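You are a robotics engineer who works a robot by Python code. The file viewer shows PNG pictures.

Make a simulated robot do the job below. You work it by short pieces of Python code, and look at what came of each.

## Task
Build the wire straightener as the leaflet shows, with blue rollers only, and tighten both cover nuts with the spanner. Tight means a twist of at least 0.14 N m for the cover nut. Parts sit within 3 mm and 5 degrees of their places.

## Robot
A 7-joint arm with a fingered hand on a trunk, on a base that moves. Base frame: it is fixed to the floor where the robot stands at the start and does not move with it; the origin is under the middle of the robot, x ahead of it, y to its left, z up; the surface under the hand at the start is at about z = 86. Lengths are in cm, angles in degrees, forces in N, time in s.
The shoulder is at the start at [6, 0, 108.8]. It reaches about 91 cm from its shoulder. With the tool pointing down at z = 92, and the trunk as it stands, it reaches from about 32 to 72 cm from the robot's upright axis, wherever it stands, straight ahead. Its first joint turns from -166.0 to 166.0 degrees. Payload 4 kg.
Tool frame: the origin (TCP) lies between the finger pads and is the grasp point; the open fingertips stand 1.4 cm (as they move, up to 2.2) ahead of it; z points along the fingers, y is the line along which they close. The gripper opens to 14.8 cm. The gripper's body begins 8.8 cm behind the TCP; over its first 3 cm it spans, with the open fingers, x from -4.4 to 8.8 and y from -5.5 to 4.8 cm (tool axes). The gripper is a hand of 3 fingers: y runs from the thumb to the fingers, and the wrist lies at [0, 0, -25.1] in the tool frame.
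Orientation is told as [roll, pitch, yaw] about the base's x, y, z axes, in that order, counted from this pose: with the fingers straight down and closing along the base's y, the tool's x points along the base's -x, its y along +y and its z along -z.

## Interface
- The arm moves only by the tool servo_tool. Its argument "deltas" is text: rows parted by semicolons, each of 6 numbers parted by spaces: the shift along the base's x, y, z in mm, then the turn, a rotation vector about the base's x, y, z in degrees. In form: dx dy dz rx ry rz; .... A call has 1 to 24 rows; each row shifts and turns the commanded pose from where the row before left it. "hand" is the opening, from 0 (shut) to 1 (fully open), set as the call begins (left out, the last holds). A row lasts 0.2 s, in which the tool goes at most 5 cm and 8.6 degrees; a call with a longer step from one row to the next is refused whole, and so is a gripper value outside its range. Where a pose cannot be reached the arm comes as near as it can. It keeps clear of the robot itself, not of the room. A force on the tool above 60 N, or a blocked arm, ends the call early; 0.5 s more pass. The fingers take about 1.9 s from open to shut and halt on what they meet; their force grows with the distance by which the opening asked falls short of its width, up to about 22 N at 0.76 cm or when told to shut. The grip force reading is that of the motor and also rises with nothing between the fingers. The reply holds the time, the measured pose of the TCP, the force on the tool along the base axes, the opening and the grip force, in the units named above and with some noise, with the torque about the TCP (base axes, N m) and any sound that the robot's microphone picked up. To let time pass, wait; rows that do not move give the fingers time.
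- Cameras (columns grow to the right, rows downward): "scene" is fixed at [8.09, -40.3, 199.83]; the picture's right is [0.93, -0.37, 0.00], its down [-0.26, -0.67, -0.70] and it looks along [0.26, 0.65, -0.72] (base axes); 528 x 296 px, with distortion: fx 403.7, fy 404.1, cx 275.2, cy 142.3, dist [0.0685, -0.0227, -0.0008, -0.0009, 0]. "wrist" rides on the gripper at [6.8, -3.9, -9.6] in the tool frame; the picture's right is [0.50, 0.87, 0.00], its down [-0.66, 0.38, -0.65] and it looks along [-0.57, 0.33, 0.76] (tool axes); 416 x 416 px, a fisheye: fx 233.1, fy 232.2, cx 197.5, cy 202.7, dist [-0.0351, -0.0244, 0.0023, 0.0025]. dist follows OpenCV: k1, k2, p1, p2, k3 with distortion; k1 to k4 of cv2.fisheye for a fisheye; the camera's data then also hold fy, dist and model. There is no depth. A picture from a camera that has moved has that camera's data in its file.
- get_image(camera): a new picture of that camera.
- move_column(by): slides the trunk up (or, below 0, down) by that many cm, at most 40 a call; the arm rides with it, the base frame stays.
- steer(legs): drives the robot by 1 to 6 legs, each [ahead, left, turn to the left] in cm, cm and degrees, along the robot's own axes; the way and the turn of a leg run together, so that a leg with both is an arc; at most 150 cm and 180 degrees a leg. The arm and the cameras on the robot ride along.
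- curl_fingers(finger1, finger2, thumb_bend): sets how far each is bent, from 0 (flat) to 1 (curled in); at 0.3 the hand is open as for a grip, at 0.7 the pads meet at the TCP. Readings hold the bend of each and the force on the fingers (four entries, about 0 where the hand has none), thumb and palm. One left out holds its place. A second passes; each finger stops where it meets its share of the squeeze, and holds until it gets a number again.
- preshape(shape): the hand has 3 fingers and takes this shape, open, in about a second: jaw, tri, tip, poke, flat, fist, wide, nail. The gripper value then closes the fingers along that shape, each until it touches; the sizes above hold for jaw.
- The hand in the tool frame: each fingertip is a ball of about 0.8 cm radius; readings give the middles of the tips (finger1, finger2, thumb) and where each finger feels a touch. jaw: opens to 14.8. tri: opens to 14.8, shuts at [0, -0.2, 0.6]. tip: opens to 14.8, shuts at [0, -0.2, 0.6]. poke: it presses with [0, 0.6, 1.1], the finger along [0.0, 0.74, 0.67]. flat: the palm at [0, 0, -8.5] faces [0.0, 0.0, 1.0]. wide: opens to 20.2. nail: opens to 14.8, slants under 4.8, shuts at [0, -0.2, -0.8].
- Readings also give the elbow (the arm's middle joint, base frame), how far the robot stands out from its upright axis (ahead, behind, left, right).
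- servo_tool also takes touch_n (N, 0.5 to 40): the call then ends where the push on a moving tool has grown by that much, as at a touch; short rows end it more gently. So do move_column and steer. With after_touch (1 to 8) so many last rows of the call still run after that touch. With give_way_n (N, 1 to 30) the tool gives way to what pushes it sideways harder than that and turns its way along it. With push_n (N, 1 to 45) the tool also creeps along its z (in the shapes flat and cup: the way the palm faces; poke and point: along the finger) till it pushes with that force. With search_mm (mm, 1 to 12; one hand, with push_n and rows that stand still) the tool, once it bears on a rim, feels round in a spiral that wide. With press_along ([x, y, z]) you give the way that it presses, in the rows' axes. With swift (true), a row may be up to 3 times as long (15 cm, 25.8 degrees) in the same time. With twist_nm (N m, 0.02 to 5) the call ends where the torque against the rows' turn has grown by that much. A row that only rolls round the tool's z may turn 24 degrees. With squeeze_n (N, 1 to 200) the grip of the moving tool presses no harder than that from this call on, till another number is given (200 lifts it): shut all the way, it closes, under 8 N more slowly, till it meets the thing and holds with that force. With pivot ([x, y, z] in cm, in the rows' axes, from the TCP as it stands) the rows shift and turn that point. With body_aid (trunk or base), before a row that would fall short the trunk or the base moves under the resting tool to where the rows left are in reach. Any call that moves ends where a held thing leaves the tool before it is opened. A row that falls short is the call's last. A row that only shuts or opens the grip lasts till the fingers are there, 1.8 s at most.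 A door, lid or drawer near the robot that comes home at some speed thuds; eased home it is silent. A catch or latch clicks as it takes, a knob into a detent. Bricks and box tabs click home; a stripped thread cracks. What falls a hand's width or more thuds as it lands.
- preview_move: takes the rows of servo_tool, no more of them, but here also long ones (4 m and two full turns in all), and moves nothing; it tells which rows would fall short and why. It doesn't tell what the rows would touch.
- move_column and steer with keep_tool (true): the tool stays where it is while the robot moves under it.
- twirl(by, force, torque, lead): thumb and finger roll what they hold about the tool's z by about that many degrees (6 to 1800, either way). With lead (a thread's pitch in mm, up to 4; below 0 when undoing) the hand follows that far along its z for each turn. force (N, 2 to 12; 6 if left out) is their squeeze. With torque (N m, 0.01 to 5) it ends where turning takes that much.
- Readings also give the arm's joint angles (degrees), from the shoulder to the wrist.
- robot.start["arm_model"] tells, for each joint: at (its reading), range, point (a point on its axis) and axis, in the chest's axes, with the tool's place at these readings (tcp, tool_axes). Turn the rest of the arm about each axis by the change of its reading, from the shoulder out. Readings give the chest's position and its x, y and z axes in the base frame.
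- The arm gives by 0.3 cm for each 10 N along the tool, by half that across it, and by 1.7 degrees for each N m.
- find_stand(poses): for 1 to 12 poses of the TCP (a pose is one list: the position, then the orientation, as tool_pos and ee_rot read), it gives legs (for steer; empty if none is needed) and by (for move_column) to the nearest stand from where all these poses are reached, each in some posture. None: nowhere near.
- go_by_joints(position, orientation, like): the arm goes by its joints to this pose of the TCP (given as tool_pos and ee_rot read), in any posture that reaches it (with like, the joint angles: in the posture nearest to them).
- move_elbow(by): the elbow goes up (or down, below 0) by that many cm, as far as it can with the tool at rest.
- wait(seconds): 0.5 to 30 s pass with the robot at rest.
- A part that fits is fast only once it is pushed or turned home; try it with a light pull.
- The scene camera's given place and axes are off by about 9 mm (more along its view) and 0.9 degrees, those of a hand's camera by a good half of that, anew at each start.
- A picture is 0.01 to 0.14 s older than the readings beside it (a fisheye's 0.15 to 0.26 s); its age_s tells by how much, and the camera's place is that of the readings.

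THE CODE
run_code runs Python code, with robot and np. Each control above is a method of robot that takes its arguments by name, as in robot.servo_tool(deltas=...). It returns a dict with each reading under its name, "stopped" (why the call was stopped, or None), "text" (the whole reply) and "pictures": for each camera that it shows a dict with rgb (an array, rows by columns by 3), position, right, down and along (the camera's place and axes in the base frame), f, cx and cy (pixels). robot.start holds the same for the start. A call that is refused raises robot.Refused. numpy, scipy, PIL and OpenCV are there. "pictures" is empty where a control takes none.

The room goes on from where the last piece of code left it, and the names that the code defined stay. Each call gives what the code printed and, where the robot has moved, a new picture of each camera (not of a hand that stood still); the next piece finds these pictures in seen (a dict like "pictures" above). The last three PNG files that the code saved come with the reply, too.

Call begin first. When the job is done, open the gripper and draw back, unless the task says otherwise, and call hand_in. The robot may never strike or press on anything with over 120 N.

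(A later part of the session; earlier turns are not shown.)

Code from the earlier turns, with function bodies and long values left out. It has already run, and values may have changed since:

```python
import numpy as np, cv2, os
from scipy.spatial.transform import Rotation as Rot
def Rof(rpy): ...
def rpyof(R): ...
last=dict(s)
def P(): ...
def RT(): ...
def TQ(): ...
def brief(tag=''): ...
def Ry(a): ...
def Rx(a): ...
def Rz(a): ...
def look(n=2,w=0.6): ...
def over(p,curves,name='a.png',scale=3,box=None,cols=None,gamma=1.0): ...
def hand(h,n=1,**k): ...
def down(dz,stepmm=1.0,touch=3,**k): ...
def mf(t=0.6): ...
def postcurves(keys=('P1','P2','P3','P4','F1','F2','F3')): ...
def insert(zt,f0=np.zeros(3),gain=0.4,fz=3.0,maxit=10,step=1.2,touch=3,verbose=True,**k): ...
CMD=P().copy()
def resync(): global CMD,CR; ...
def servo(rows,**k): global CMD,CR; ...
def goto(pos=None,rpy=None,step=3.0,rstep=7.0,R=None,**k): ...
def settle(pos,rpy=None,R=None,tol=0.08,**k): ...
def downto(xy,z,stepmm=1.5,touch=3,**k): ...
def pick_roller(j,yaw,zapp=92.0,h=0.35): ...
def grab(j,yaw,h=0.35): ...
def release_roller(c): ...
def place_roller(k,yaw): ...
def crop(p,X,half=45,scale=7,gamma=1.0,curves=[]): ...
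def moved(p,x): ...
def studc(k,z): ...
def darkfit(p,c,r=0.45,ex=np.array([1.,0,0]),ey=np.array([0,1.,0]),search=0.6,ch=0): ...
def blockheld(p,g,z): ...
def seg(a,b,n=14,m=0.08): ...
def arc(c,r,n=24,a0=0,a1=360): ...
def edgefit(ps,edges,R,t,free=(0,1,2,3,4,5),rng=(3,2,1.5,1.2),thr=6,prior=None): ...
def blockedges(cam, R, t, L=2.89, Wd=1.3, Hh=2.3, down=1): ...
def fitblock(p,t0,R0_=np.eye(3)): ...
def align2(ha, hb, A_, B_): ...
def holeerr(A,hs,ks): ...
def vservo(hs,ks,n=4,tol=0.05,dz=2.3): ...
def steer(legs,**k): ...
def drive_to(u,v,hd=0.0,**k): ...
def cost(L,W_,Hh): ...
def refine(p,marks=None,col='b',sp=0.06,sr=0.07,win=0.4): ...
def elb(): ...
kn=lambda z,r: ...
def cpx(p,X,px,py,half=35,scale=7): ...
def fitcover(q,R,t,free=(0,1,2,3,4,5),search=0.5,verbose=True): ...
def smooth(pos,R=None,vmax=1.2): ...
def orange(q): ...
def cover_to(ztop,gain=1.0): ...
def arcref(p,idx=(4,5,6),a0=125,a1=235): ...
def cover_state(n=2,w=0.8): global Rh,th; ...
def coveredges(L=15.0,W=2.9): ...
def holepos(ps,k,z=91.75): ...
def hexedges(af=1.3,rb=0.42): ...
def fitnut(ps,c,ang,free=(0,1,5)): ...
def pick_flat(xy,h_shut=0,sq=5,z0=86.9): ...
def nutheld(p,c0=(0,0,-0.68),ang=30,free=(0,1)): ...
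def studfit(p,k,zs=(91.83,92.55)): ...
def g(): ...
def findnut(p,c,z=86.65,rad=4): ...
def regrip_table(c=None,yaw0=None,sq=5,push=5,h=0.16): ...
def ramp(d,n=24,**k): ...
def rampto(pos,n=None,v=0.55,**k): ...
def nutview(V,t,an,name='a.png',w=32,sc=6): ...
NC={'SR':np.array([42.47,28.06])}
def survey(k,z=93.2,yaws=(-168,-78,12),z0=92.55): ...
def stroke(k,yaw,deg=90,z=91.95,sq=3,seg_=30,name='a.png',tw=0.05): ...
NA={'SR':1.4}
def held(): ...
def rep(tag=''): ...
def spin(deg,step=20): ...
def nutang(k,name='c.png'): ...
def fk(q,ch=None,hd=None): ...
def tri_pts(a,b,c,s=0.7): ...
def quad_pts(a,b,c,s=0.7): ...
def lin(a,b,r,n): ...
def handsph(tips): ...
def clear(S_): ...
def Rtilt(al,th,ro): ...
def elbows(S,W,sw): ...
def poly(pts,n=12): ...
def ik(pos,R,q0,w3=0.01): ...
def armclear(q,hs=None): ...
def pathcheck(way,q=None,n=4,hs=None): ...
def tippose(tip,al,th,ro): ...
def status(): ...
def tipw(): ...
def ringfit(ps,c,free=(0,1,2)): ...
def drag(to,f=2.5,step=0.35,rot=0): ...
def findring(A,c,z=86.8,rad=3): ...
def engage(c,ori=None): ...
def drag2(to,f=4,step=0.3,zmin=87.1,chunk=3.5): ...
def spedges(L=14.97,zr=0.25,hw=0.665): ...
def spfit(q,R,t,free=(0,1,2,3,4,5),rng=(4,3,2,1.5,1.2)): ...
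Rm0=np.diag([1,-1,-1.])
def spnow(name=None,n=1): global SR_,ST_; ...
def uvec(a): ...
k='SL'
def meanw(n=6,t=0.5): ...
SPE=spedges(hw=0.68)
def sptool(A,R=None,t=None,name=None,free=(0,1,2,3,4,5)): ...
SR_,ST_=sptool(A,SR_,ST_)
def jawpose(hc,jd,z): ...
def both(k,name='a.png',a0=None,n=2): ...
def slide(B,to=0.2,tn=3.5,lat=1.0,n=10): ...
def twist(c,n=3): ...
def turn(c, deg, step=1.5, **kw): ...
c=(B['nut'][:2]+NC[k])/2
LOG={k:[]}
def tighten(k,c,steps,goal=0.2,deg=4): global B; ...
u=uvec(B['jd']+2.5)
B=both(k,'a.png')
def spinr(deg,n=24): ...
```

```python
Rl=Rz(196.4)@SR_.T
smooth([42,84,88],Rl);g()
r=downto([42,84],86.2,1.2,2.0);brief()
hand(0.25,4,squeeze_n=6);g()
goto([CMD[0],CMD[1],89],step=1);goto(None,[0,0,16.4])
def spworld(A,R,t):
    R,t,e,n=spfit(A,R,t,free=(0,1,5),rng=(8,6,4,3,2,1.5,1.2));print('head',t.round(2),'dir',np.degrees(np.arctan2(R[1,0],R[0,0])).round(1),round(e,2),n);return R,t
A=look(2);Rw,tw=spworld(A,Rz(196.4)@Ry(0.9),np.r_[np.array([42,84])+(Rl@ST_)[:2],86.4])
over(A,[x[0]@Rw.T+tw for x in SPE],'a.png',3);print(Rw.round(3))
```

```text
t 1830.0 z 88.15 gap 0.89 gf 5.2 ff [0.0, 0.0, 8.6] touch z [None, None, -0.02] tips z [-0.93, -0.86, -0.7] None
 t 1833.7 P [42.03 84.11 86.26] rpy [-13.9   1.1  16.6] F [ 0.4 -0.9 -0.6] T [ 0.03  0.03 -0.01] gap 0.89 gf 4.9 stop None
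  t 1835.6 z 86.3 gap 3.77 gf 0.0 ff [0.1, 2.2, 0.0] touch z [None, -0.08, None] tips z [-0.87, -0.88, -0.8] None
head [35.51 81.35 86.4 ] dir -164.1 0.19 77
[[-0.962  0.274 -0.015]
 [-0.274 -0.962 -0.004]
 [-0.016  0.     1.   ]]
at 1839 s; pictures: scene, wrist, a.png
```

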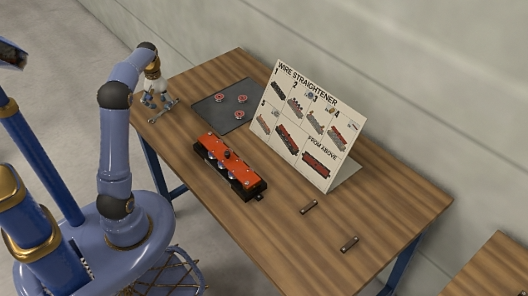

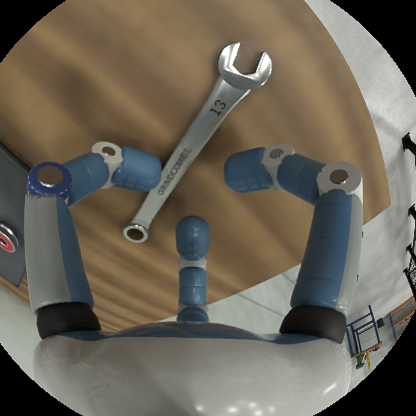

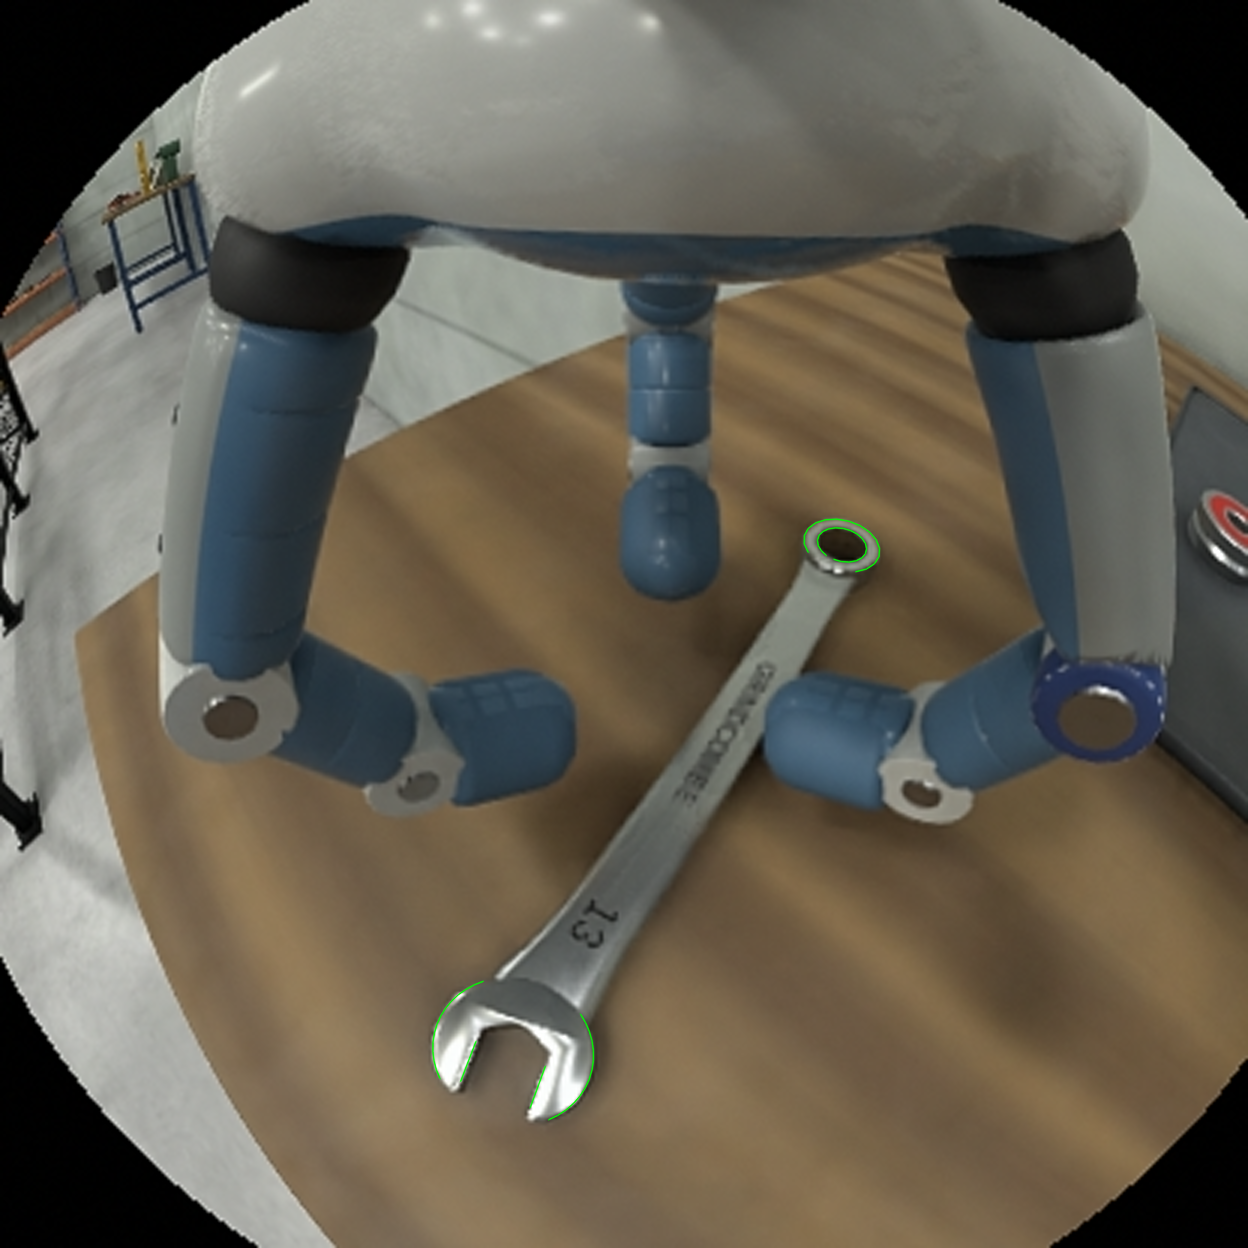

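```python
def gripsp(Rw,tw,sq=6,push=4.5,tilt=-1.5,x=7.0):
    global SR_,ST_
    dirn=np.degrees(np.arctan2(Rw[1,0],Rw[0,0]));R=Rof([0,0,dirn-180])@Rx(tilt)
    xy=tw[:2]-(R@np.array([x,-0.7,0]))[:2]
    goto([xy[0],xy[1],88],R=R,step=1,hand=0.25)
    r=downto(xy,86.6,3,2.5);r=servo([[0,0,-0.8,0,0,0]]*12,touch_n=2.5);brief()
    if P()[2]>86.25: raise RuntimeError('high touch')
    r=servo([[0]*6]*3,push_n=push);r=servo([[0]*6]*6,hand=0,squeeze_n=sq,push_n=push);g();print(last['fingertips'])
    SR_,ST_=Rm0,np.array([x,-0.87,-0.42]);spnow()
    ramp([0,0,1.3],6);g();spnow('a.png')
gripsp(Rw,tw)
```

```text
t 1843.4 P [42.   83.76 86.01] rpy [ 1.3 -0.1 16.2] F [ 0.3 -0.2  0.9] T [-0.05 -0.02  0.03] gap 3.77 gf 0.1 stop stopped in row 10: the force on the tool changed by as much as was asked; the commanded pose now lies on the row's line, as far along as the tool got
  t 1845.9 z 85.96 gap 1.19 gf 0.9 ff [3.0, 3.4, 3.7] touch z [-0.45, -0.28, -0.35] tips z [-0.9, -0.84, -0.78] None
[[0.75, 0.46, -0.9], [-0.79, 0.51, -0.84], [0.02, -2.06, -0.78]]
  in tool: head [ 7.02 -0.88 -0.38] rot [ 1.7 -0.8  0.2] 0.15 78
  t 1848.0 z 87.14 gap 0.81 gf 5.2 ff [5.6, 6.6, 6.9] touch z [-0.32, -0.36, -0.09] tips z [-0.8, -0.84, -0.77] None
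  in tool: head [ 7.01 -0.75 -0.13] rot [-6.6 -1.2  0.8] 0.18 73
at 1849 s; pictures: scene, wrist, a.png
```

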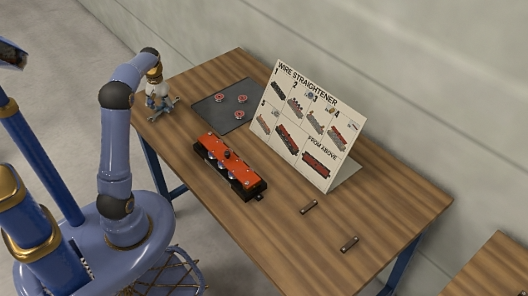

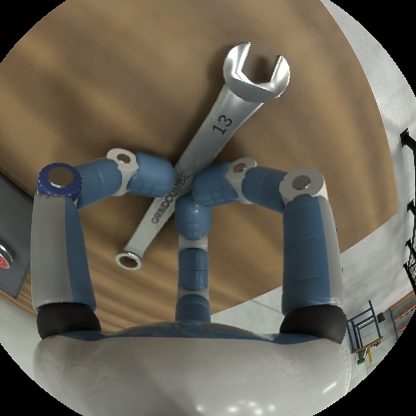

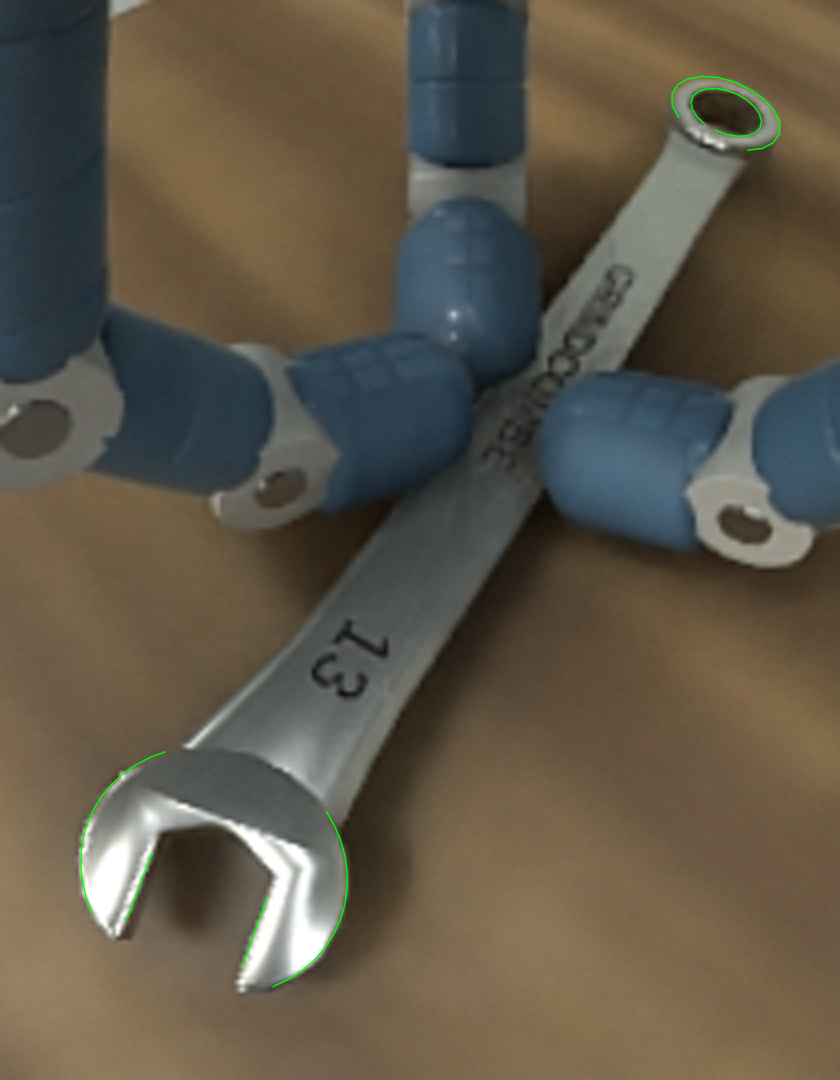

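```python
def setdown(hopen=0.25):
    xy=CMD[:2].copy();r=downto(xy,85.9,1.2,2.0);brief()
    Rw=RT()@SR_;tw=P()+RT()@ST_;dirn=np.degrees(np.arctan2(Rw[1,0],Rw[0,0]))
    hand(hopen,4);goto([CMD[0],CMD[1],88.5],step=1)
    return Rz(dirn)@Ry(0.9),np.r_[tw[:2],86.4]
def gripsp(Rw,tw,sq=6,push=4.5,tilt=0,x=7.0):
    global SR_,ST_
    dirn=np.degrees(np.arctan2(Rw[1,0],Rw[0,0]));R=Rof([0,0,dirn-180])@Rx(tilt)
    xy=tw[:2]-(R@np.array([x,-0.7,0]))[:2]
    goto([xy[0],xy[1],88],R=R,step=1,hand=0.25)
    r=downto(xy,86.6,3,2.5);r=servo([[0,0,-0.8,0,0,0]]*12,touch_n=2.5);brief()
    if P()[2]>86.25: raise RuntimeError('high touch')
    r=servo([[0]*6]*4,push_n=push);r=servo([[0]*6]*14,hand=0,squeeze_n=sq,push_n=push);g();print(last['fingertips'])
    SR_,ST_=Rm0,np.array([x,-0.87,-0.42]);spnow();g()
    ramp([0,0,1.3],6);g();spnow('a.png')
Rw,tw=setdown();A=look(2);Rw,tw=spworld(A,Rw,tw)
gripsp(Rw,tw,push=5)
```

```text
STOP stopped in row 10: the force on the tool changed by as much as was asked; the commanded po
 t 1851.1 P [42.04 83.95 86.29] rpy [ 1.3 -0.1 16.2] F [-1.2 -0.8 -1.2] T [ 0.02 -0.03 -0.02] gap 0.84 gf 5.0 stop stopped in row 10: the force on the tool changed by as much as was asked; the commanded pose now lies on the row's line, as far along as the tool got
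head [35.55 81.39 86.4 ] dir -164.7 0.19 77
 t 1858.9 P [42.08 83.94 86.02] rpy [ 0.6  0.  15.2] F [ 0.2 -0.6  0.9] T [0.01 0.02 0.  ] gap 3.66 gf 0.0 stop stopped in row 10: the force on the tool changed by as much as was asked; the commanded pose now lies on the row's line, as far along as the tool got
  t 1863.0 z 86.03 gap 1.09 gf 5.4 ff [5.5, 6.6, 6.8] touch z [-0.42, -0.4, -0.54] tips z [-0.81, -0.76, -0.86] None
[[0.75, 0.48, -0.81], [-0.73, 0.48, -0.76], [0.02, -2.06, -0.86]]
  in tool: head [ 7.05 -0.89 -0.44] rot [ 1.3 -0.9 -0.2] 0.18 76
  t 1863.5 z 86.03 gap 1.09 gf 5.0 ff [5.8, 6.5, 6.8] touch z [-0.36, -0.44, -0.5] tips z [-0.81, -0.76, -0.86] None
  t 1865.1 z 87.19 gap 1.01 gf 5.1 ff [5.1, 5.7, 6.4] touch z [-0.27, -0.31, -0.13] tips z [-0.81, -0.86, -0.81] None
  in tool: head [ 7.04 -0.83 -0.21] rot [-7.5 -1.2  0.2] 0.19 72
at 1866 s; pictures: scene, wrist, a.png
```

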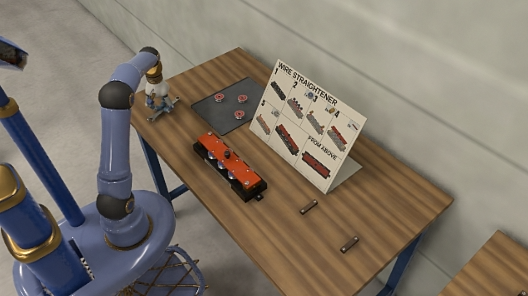

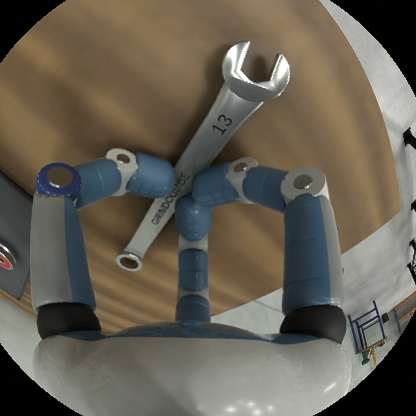

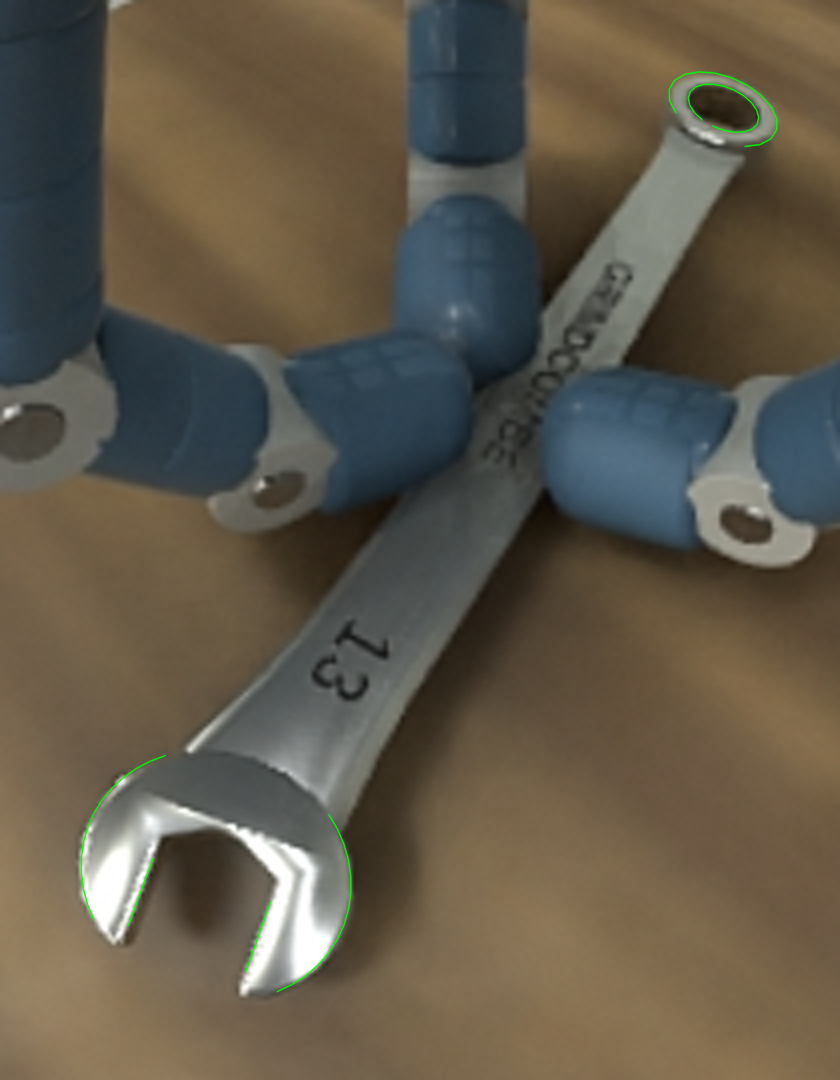

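```python
k='SR';jd=NA[k]+30-180
p_,R_=jawpose(NC[k]-3.0*uvec(jd),jd,93.3);print(p_,rpyof(R_))
r=smooth([41,78,89.5],R_);g()
for w_ in ([42,66,93.5],[54,50,94.5],[54.5,35,93.8]):
    if r['stopped']:break
    r=rampto(w_,v=1.2);g()
spnow();status()
if not r['stopped']:
    p_,R_=jawpose(NC[k]-3.0*uvec(jd),jd,93.3);smooth(p_,R_);status()
    B=both(k)
```

```text
[51.54296981 32.38759159 92.83375018] [-7.44961631  1.18568991 16.54528034]
  t 1867.9 z 89.33 gap 1.0 gf 4.8 ff [5.2, 5.9, 6.4] touch z [-0.25, -0.26, -0.2] tips z [-0.81, -0.86, -0.81] None
  t 1871.8 z 93.34 gap 0.97 gf 5.0 ff [5.4, 5.9, 7.2] touch z [-0.36, -0.35, -0.27] tips z [-0.81, -0.86, -0.81] None
  t 1878.0 z 94.39 gap 0.97 gf 5.5 ff [5.3, 6.0, 7.3] touch z [-0.4, -0.22, -0.23] tips z [-0.81, -0.86, -0.81] None
  t 1882.3 z 93.83 gap 0.97 gf 5.1 ff [5.4, 5.9, 7.5] touch z [-0.48, -0.28, -0.24] tips z [-0.81, -0.86, -0.81] None
  in tool: head [ 7.03 -0.82 -0.31] rot [-5.  -0.8  0.6] 0.22 73
tip [55.04 35.78 94.62] F [-0.8  0.1 -0.3] q [10.4, 22.3, -4.6, 76.7, -5.6, 77.9, -121.1] clear [ 3.6 34.1  9.4] 18.7 chest [ 0.95 50.48 90.48] None
tip [52.11 33.22 93.59] F [ 0.1 -0.  -1.4] q [15.1, 19.5, -5.1, 82.4, -2.9, 75.9, -126.7] clear [ 1.9 37.   8.5] 19.8 chest [ 0.96 50.46 90.48] None
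  in tool: head [ 7.03 -0.81 -0.22] rot [-9.3 -1.2  0.6] 0.21 68
head [44.99 29.84 93.22] roll/pitch [-4.4 -0.2] jaw dir -148.7 nut [42.4  28.09 92.46] flats 2.7 0.15 41 nut in jaw [3.12 0.16] angle 1.5
at 1885 s; pictures: scene, wrist, a.png
```

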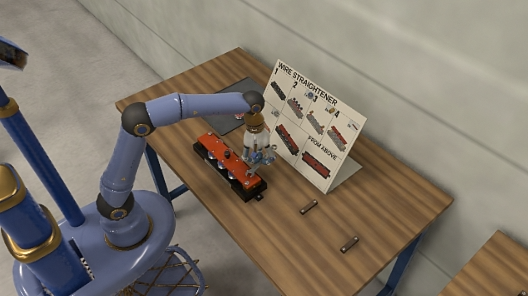

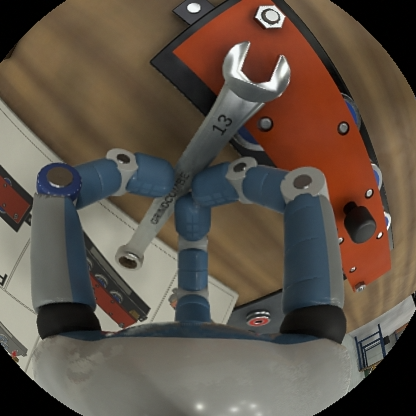

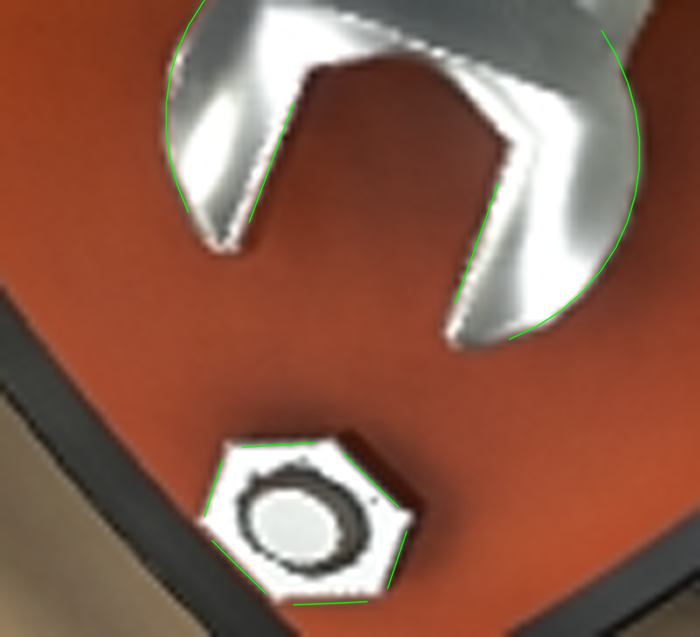

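```python
SR_=Rot.from_rotvec([-8,-1.0,0.6],degrees=True).as_matrix()@Rm0;ST_=np.array([7.03,-0.82,-0.26])
jd=-148.0
p_,R_=jawpose(NC[k]-2.5*uvec(jd),jd,92.9);smooth(p_,R_)
p_,R_=jawpose(NC[k]-2.05*uvec(jd),jd,92.45);r=ramp(p_-CMD,4,touch_n=2.5);brief()
B=both(k);print(meanw(4)[:2]);g()
```

```text
t 1886.9 P [50.74 31.98 91.85] rpy [-8.1  1.1 17.8] F [ 0.1  0.4 -1.2] T [ 0.02  0.03 -0.01] gap 0.96 gf 5.1 stop None
  in tool: head [ 7.03 -0.8  -0.23] rot [-8.3 -1.2  0.6] 0.2 71
head [44.24 29.1  92.35] roll/pitch [-0.2 -0.1] jaw dir -147.8 nut [42.41 28.1  92.46] flats 0.7 0.1 34 nut in jaw [ 2.09 -0.13] angle -1.4
(array([-0.03230609, -0.02622149, -0.825     ]), array([ 0.03877972, -0.01011847,  0.005     ]))
  t 1889.5 z 91.85 gap 0.96 gf 4.4 ff [5.3, 5.8, 7.5] touch z [-0.37, -0.23, -0.31] tips z [-0.81, -0.86, -0.81] None
at 1889 s; pictures: scene, wrist, a.png
```

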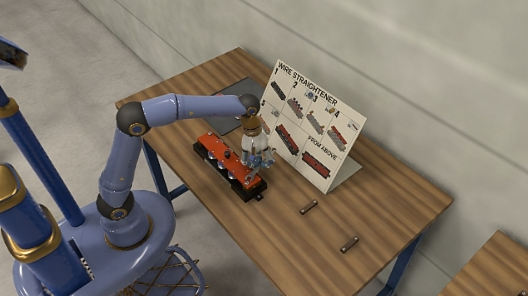

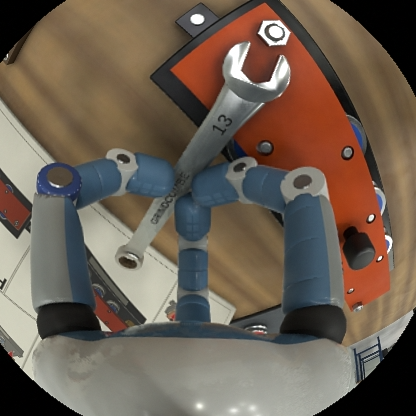

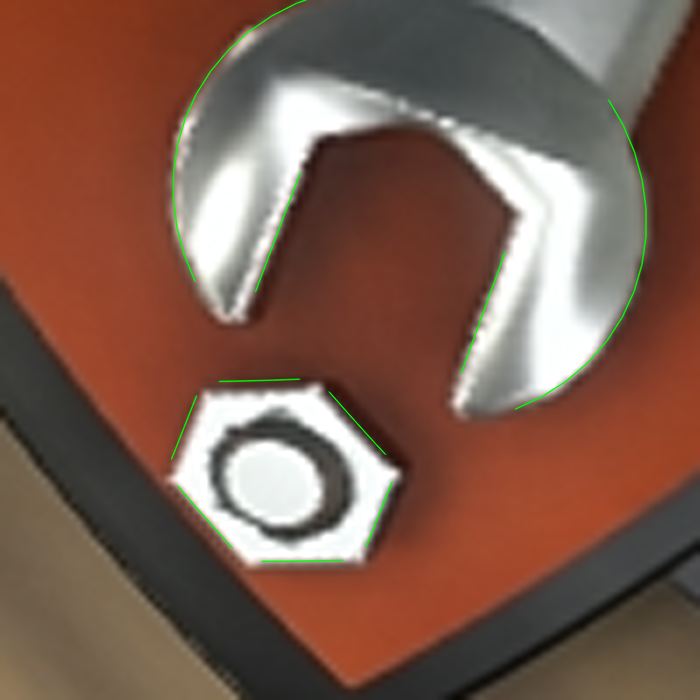

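```python
r=slide(B,to=1.0,n=10,lat=0.8)
B=both(k,'b.png');print(mf().round(2),TQ().round(3));g()
if not r['stopped'] and B['rel'][0]<1.4:
    r=slide(B,to=0.2,n=8,lat=0);B=both(k,'a.png');print(mf().round(2),TQ().round(3));g()
```

```text
t 1892.4 P [49.62 31.55 91.9 ] rpy [-8.1  1.1 17.8] F [-0.6 -0.6 -1.2] T [0.02 0.   0.01] gap 0.96 gf 4.6 stop None
  in tool: head [ 7.02 -0.84 -0.25] rot [-7.3 -1.2  0.5] 0.23 68
head [43.21 28.64 92.43] roll/pitch [ 0.7 -0.2] jaw dir -147.7 nut [42.42 28.07 92.46] flats 0.6 0.12 39 nut in jaw [0.97 0.05] angle -1.6
[-0.08 -0.15 -0.86] [ 0.025  0.013 -0.01 ]
  t 1893.5 z 91.9 gap 0.96 gf 4.8 ff [5.2, 6.1, 7.8] touch z [-0.41, -0.3, -0.19] tips z [-0.72, -0.86, -0.81] None
 t 1895.7 P [49.27 31.19 91.89] rpy [-8.1  1.  17.8] F [ 0.7 -0.2 -0.3] T [0.   0.01 0.02] gap 0.95 gf 5.0 stop None
  in tool: head [ 7.04 -0.87 -0.23] rot [-10.5  -1.1   0.3] 0.19 67
head [42.77 28.23 92.4 ] roll/pitch [-2.4 -0.1] jaw dir -147.5 nut [42.48 27.98 92.46] flats 1.3 0.15 40 nut in jaw [0.38 0.06] angle -1.3
[ 0.75  0.01 -0.62] [ 0.013 -0.025  0.03 ]
  t 1896.8 z 91.88 gap 0.95 gf 5.0 ff [5.1, 6.5, 8.1] touch z [-0.35, -0.22, -0.22] tips z [-0.72, -0.86, -0.81] None
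at 1897 s; pictures: scene, wrist, b.png, a.png
```

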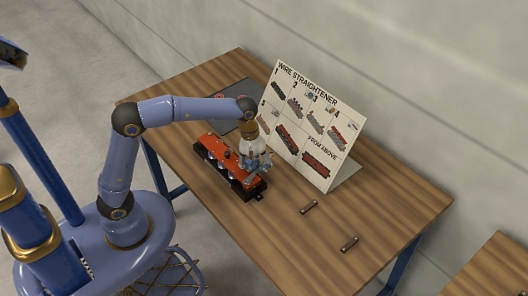

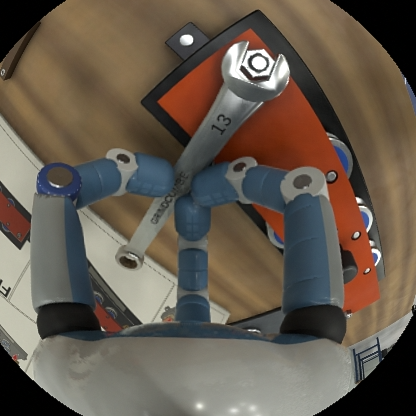

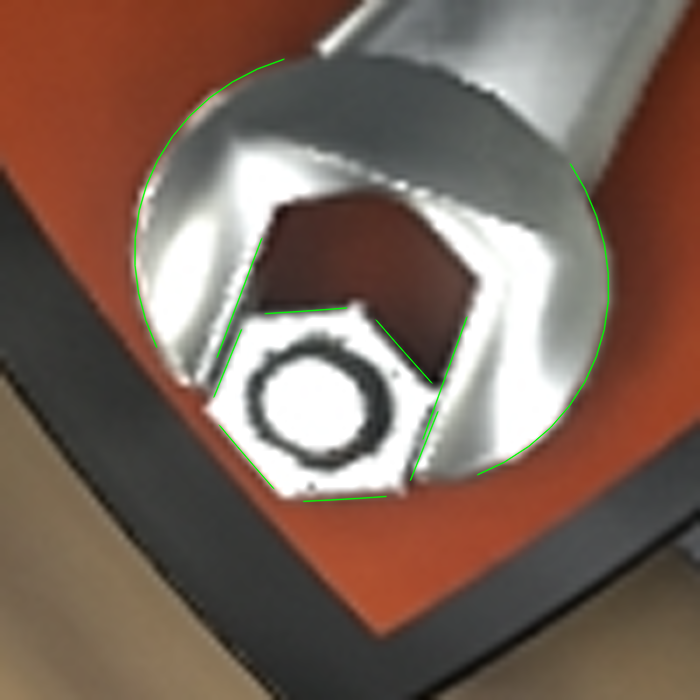

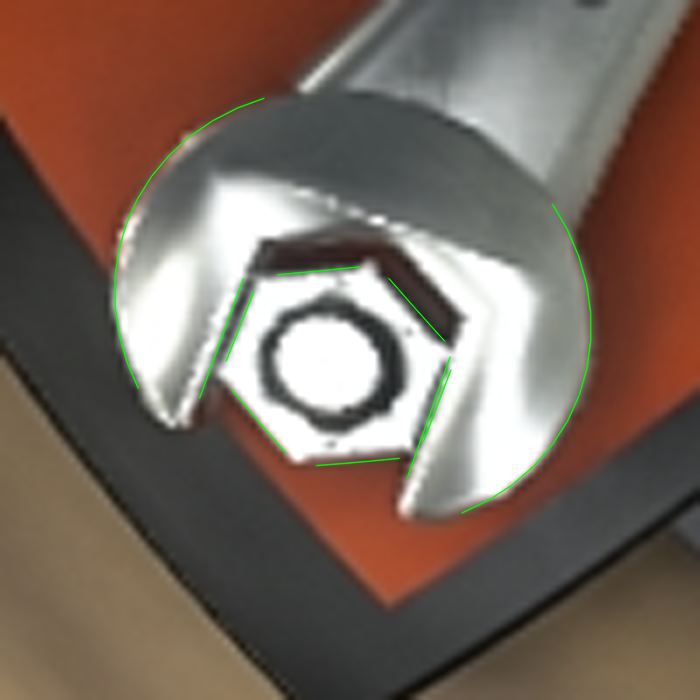

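```python
u=uvec(B['jd']);servo([[u[0]*0.5,u[1]*0.5,0,0,0,0]]*2,touch_n=3);brief()
c=np.array([42.45,28.04]);LOG[k]=[];F0=np.array([0,-0.03,-0.8])
tighten(k,c,5,goal=0.2,deg=6)
```

```text
t 1897.4 P [49.14 30.99 92.04] rpy [-8.1  1.1 17.8] F [ 1.2 -0.3 -0.6] T [ 0.01 -0.    0.  ] gap 0.95 gf 4.9 stop None
  in tool: head [ 7.01 -0.84 -0.2 ] rot [-11.3  -1.5   0.4] 0.2 65
head [42.66 28.18 92.51] roll/pitch [-3.5 -0.6] jaw dir -153.5 nut [42.38 28.08 92.46] flats 58.2 0.14 36 nut in jaw [ 0.29 -0.04] angle 1.7
>>> yaw 11.9 twist 0.091 f [ 3.3  1.5 -0.2] t [ 0.022 -0.007  0.067] [5.6, 7.2, 8.7] 0.94 None None
  in tool: head [ 7.01 -0.9  -0.24] rot [-10.2  -1.   -0.1] 0.21 67
head [42.63 28.16 92.46] roll/pitch [-2.3  0.2] jaw dir -159.1 nut [42.48 28.04 92.46] flats 54.4 0.14 36 nut in jaw [0.19 0.06] angle 3.5
>>> yaw 5.8 twist 0.138 f [2.5 2.1 0. ] t [-0.001  0.007  0.033] [5.8, 8.8, 8.0] 0.95 None None
  in tool: head [ 7.01 -0.94 -0.3 ] rot [-8.4 -0.7 -0.3] 0.18 61
head [42.72 28.11 92.51] roll/pitch [-0.7  0.5] jaw dir 194.9 nut [42.48 27.97 92.46] flats 48.1 0.18 45 nut in jaw [0.27 0.07] angle 3.2
>>> yaw -0.4 twist 0.157 f [2.3 1.8 0.2] t [0.006 0.008 0.043] [5.8, 9.3, 7.9] 0.95 None None
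  in tool: head [ 7.   -0.87 -0.22] rot [-10.8  -0.7  -0.2] 0.17 60
head [42.7  28.13 92.47] roll/pitch [-2.5  0.5] jaw dir 189.0 nut [42.44 28.01 92.46] flats 41.8 0.15 44 nut in jaw [0.28 0.08] angle 2.9
>>> yaw -6.3 twist 0.147 f [1.  1.9 0.3] t [ 0.012 -0.007  0.01 ] [6.2, 10.0, 8.6] 0.81 None None
  in tool: head [ 6.98 -0.89 -0.24] rot [-5.3 -0.6 -0.4] 0.18 66
head [42.68 28.15 92.53] roll/pitch [2.7 0.6] jaw dir 183.2 nut [42.4  28.04 92.46] flats 36.5 0.14 42 nut in jaw [0.29 0.09] angle 3.3
>>> yaw -12.2 twist 0.19 f [ 3.2  1.5 -0.3] t [ 0.004 -0.008  0.063] [0.0, 10.5, 9.3] 0.78 None None
at 1916 s; pictures: scene, wrist, a.png
```

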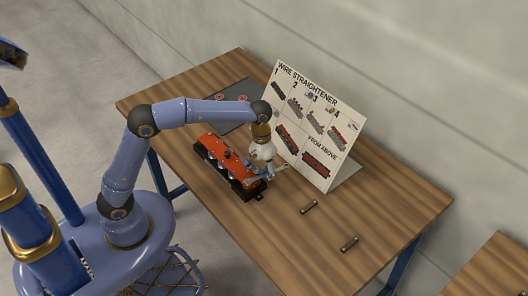

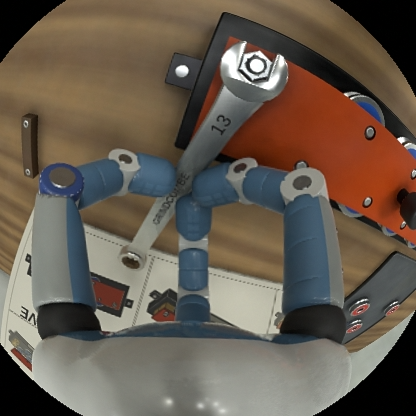

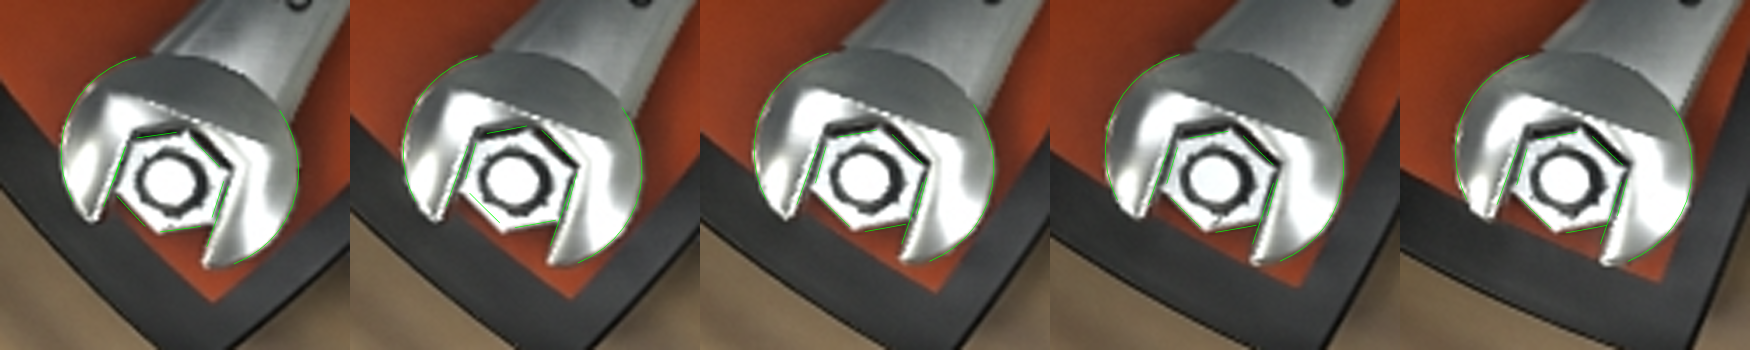

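```python
u=uvec(B['jd']);servo([[-u[0]*0.6,-u[1]*0.6,0,0,0,0]])
tighten(k,c,3,goal=0.205,deg=4);g()
print(twist(c,8))
```

```text
in tool: head [ 6.99 -0.87 -0.21] rot [-7.3 -0.8 -0.6] 0.18 65
head [42.69 28.08 92.52] roll/pitch [0.8 0.6] jaw dir 179.4 nut [42.52 28.24 92.46] flats 30.1 0.17 35 nut in jaw [ 0.17 -0.15] angle 0.8
>>> yaw -16.3 twist 0.146 f [1.5 1.6 0. ] t [ 0.014 -0.022  0.017] [6.2, 7.8, 9.1] 0.78 None None
  in tool: head [ 7.01 -0.94 -0.24] rot [-5.3 -0.8 -1.1] 0.16 65
head [42.73 28.12 92.5 ] roll/pitch [2.6 0.5] jaw dir 175.6 nut [42.44 28.05 92.46] flats 29.0 0.13 42 nut in jaw [0.27 0.1 ] angle 3.5
>>> yaw -20.6 twist 0.21 f [ 0.2  2.9 -0.1] t [-0.026 -0.016 -0.003] [0.0, 8.4, 9.0] 0.78 None None
  t 1922.6 z 91.92 gap 0.78 gf 5.2 ff [0.0, 8.4, 9.0] touch z [None, -0.34, -0.09] tips z [-0.78, -0.75, -0.66] None
(np.float64(0.20220162649024068), array([ 0.34107139,  2.74426037, -0.33375   ]), array([-0.01094793, -0.02929621,  0.        ]))
at 1927 s; pictures: scene, wrist, a.png
```

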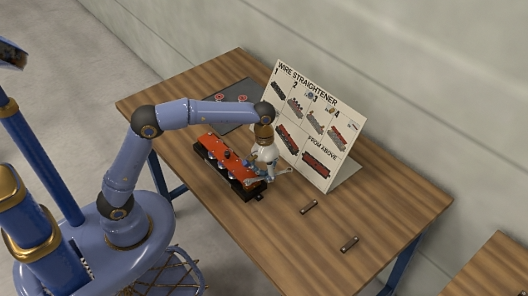

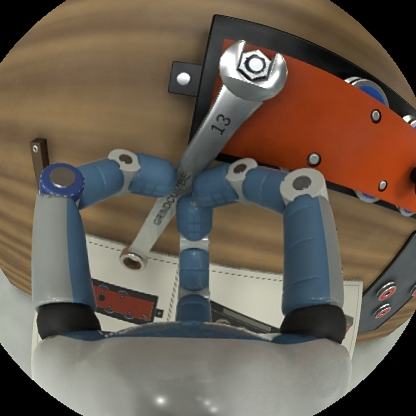

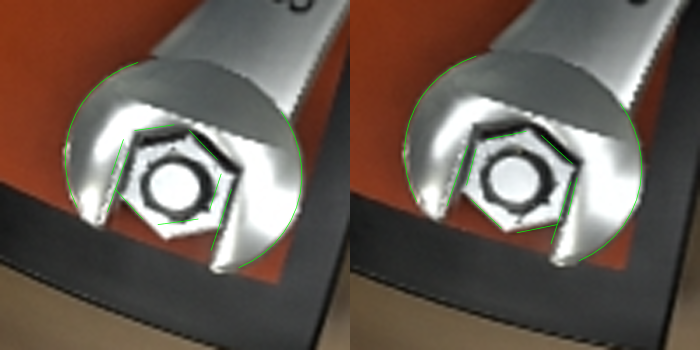

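```python
r=turn(c,2.8,1.0);print(twist(c))
u=uvec(B['jd']+2.8)
r=servo([[-u[0]*1.5,-u[1]*1.5,0.08,0,0,0]]*16,touch_n=5);brief();g()
NA['SR']=29.5
B=both(k,'a.png');NA['SR']=B['flats']%60
print(meanw(4)[:2]);status()
```

```text
(np.float64(-0.011476205149965401), array([-0.5858161 ,  0.22260653,  0.15666667]), array([-0.00832893, -0.02533259, -0.02      ]))
 t 1933.0 P [51.98 26.8  92.1 ] rpy [ -8.    1.2 -17.9] F [ 0.8 -0.1 -0.4] T [-0.03 -0.01  0.02] gap 0.76 gf 4.8 stop None
  t 1933.0 z 92.1 gap 0.76 gf 4.8 ff [0.1, 7.6, 8.3] touch z [None, -0.47, -0.12] tips z [-0.78, -0.87, -0.68] None
  in tool: head [ 7.01 -0.95 -0.16] rot [-10.5  -1.1  -0.8] 0.18 60
head [45.08 27.99 92.52] roll/pitch [-2.5  0.2] jaw dir 177.9 nut [42.51 28.06 92.46] flats 30.0 0.12 38 nut in jaw [2.56 0.02] angle 2.0
(array([-0.16991957,  0.17955456, -0.9       ]), array([ 0.03721804, -0.01486833, -0.015     ]))
tip [52.75 27.26 92.87] F [ 0.5  1.  -1. ] q [14.1, 27.4, -13.9, 72.8, -1.8, 80.4, -99.1] clear [ 1.3 35.4  7.6] 18.3 chest [ 0.95 50.48 90.47] None
at 1936 s; pictures: scene, wrist, a.png
```

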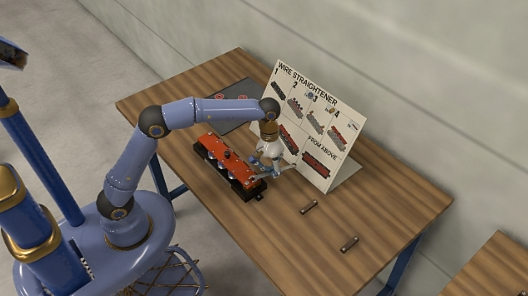

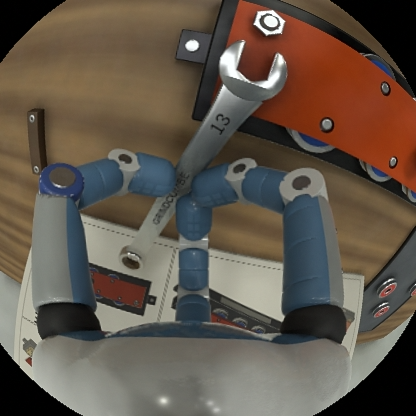

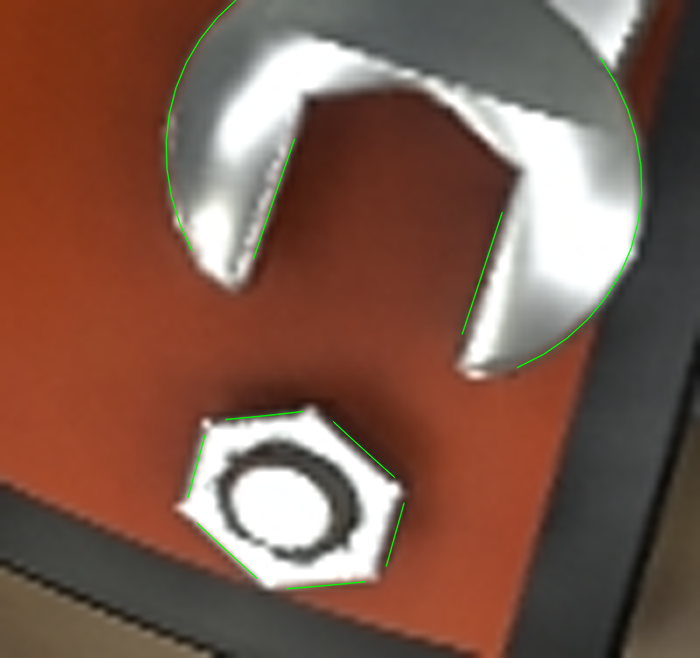

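```python
r=rampto([50,18,93],v=0.7);g()
r=rampto([41.5,13,89.5],v=0.8);g();spnow();status()
Rl=Rz(160)@SR_.T
smooth([41,12,87.5],Rl);g()
Rw,tw=setdown()
goto([CMD[0],CMD[1],90],[0,0,-20],step=1);A=look(2);Rw,tw=spworld(A,Rw,tw);over(A,[x[0]@Rw.T+tw for x in SPE],'a.png',2);status()
```

```text
t 1940.2 z 93.01 gap 0.76 gf 5.1 ff [0.0, 7.4, 9.1] touch z [None, -0.56, -0.09] tips z [-0.78, -0.87, -0.68] None
  t 1944.6 z 89.52 gap 0.76 gf 5.0 ff [0.0, 7.5, 9.4] touch z [None, -0.47, -0.1] tips z [-0.78, -0.82, -0.68] None
  in tool: head [ 7.03 -0.97 -0.2 ] rot [-8.5 -1.1 -0.7] 0.21 64
tip [42.21 13.26 90.28] F [-0.9 -0.1 -0.5] q [31.6, 25.8, -16.1, 80.0, -0.7, 72.2, -118.7] clear [ 8.3 45.9  5.1] 18.5 chest [ 0.95 50.47 90.47] None
  t 1946.3 z 87.56 gap 0.76 gf 5.5 ff [0.0, 7.4, 9.5] touch z [None, -0.49, -0.08] tips z [-0.78, -0.82, -0.68] None
STOP stopped in row 14: the force on the tool changed by as much as was asked; the commanded po
 t 1949.8 P [40.94 11.91 86.12] rpy [ -8.5   0.9 -20.7] F [0.  0.4 1. ] T [-0.05 -0.    0.02] gap 0.76 gf 4.6 stop stopped in row 14: the force on the tool changed by as much as was asked; the commanded pose now lies on the row's line, as far along as the tool got
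head [34.22 13.66 86.4 ] dir 159.6 0.24 62
tip [43.51 12.4  90.68] F [ 0.4 -0.6  0. ] q [38.7, 28.4, -14.1, 74.6, 7.1, 77.6, -123.6] clear [10.  47.4  5.7] 19.9 chest [ 0.95 50.47 90.47] None
at 1955 s; pictures: scene, wrist, a.png
```

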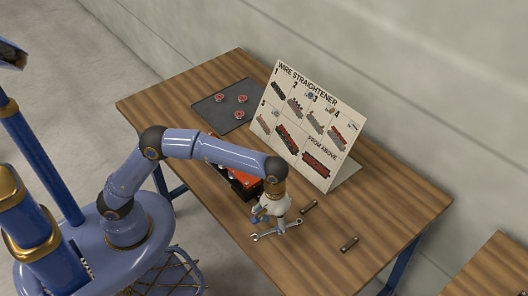

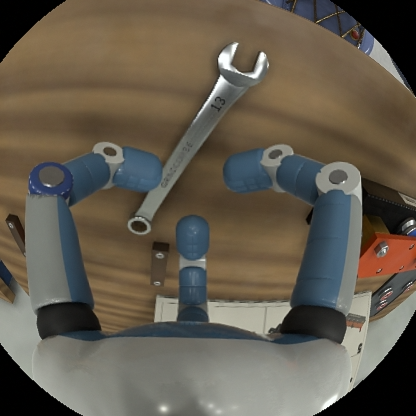

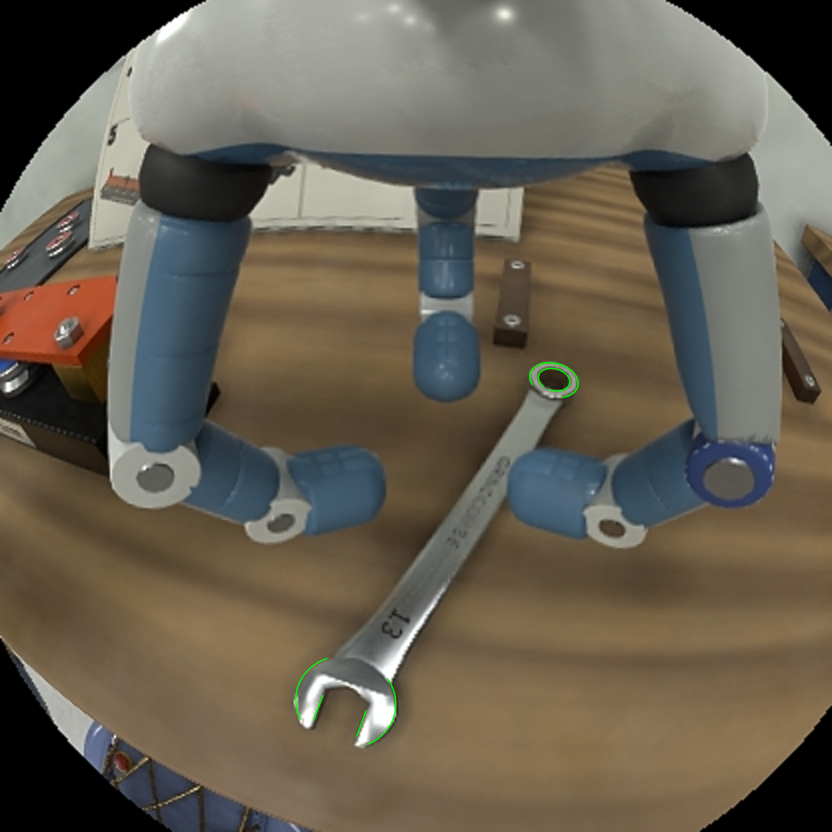

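```python
def gripsp2(Rw,tw,sq=6,push=5,x=7.0):
    global SR_,ST_
    dirn=np.degrees(np.arctan2(Rw[1,0],Rw[0,0]));R=Rof([0,0,dirn])
    xy=tw[:2]-(R@np.array([-x,-0.7,0]))[:2]
    goto([xy[0],xy[1],88],R=R,step=1,hand=0.25)
    r=downto(xy,86.6,3,2.5);r=servo([[0,0,-0.8,0,0,0]]*12,touch_n=2.5);brief()
    if P()[2]>86.25: raise RuntimeError('high touch')
    r=servo([[0]*6]*4,push_n=push);r=servo([[0]*6]*14,hand=0,squeeze_n=sq,push_n=push);g();print(last['fingertips'])
    SR_,ST_=Rz(180)@Rm0,np.array([-x,-0.87,-0.42])
    ramp([0,0,1.3],6);g();spnow('a.png')
goto([41,11,91],step=1);spin(-180.4,15);status()
A=look(2);Rw,tw=spworld(A,Rw,tw)
gripsp2(Rw,tw);status();print(mf())
```

```text
tip [38.5  10.55 91.8 ] F [-0.2 -0.   0.5] q [20.6, 36.6, -48.5, 69.7, 26.6, 84.9, 44.2] clear [10.6 42.7  6.9] 19.4 chest [ 0.96 50.46 90.44] None
head [34.1  13.63 86.4 ] dir 159.7 0.37 72
 t 1964.3 P [40.43 10.41 86.05] rpy [  0.   -0.2 159.7] F [-0.4 -0.3  0.1] T [ 0.01 -0.    0.  ] gap 3.74 gf 0.1 stop stopped in row 10: the force on the tool changed by as much as was asked; the commanded pose now lies on the row's line, as far along as the tool got
  t 1968.2 z 86.02 gap 1.09 gf 4.4 ff [6.6, 7.6, 7.1] touch z [-0.41, -0.35, -0.55] tips z [-0.78, -0.74, -0.77] None
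[[0.62, 0.53, -0.78], [-0.77, 0.51, -0.74], [0.04, -2.01, -0.77]]
  t 1969.8 z 87.06 gap 1.0 gf 4.2 ff [0.1, 7.4, 7.1] touch z [None, -0.33, -0.23] tips z [-0.78, -0.74, -0.83] None
  in tool: head [-6.98 -0.65 -0.38] rot [  3.2   0.3 179.2] 0.19 59
tip [39.45 10.39 87.79] F [ 0.3 -0.4 -0.4] q [19.8, 38.1, -48.9, 75.8, 28.3, 78.7, 41.6] clear [10.2 43.3  2.6] 16.6 chest [ 0.89 50.57 90.33] None
[ 0.33952615  0.48838713 -0.58      ]
at 1971 s; pictures: scene, wrist, a.png
```

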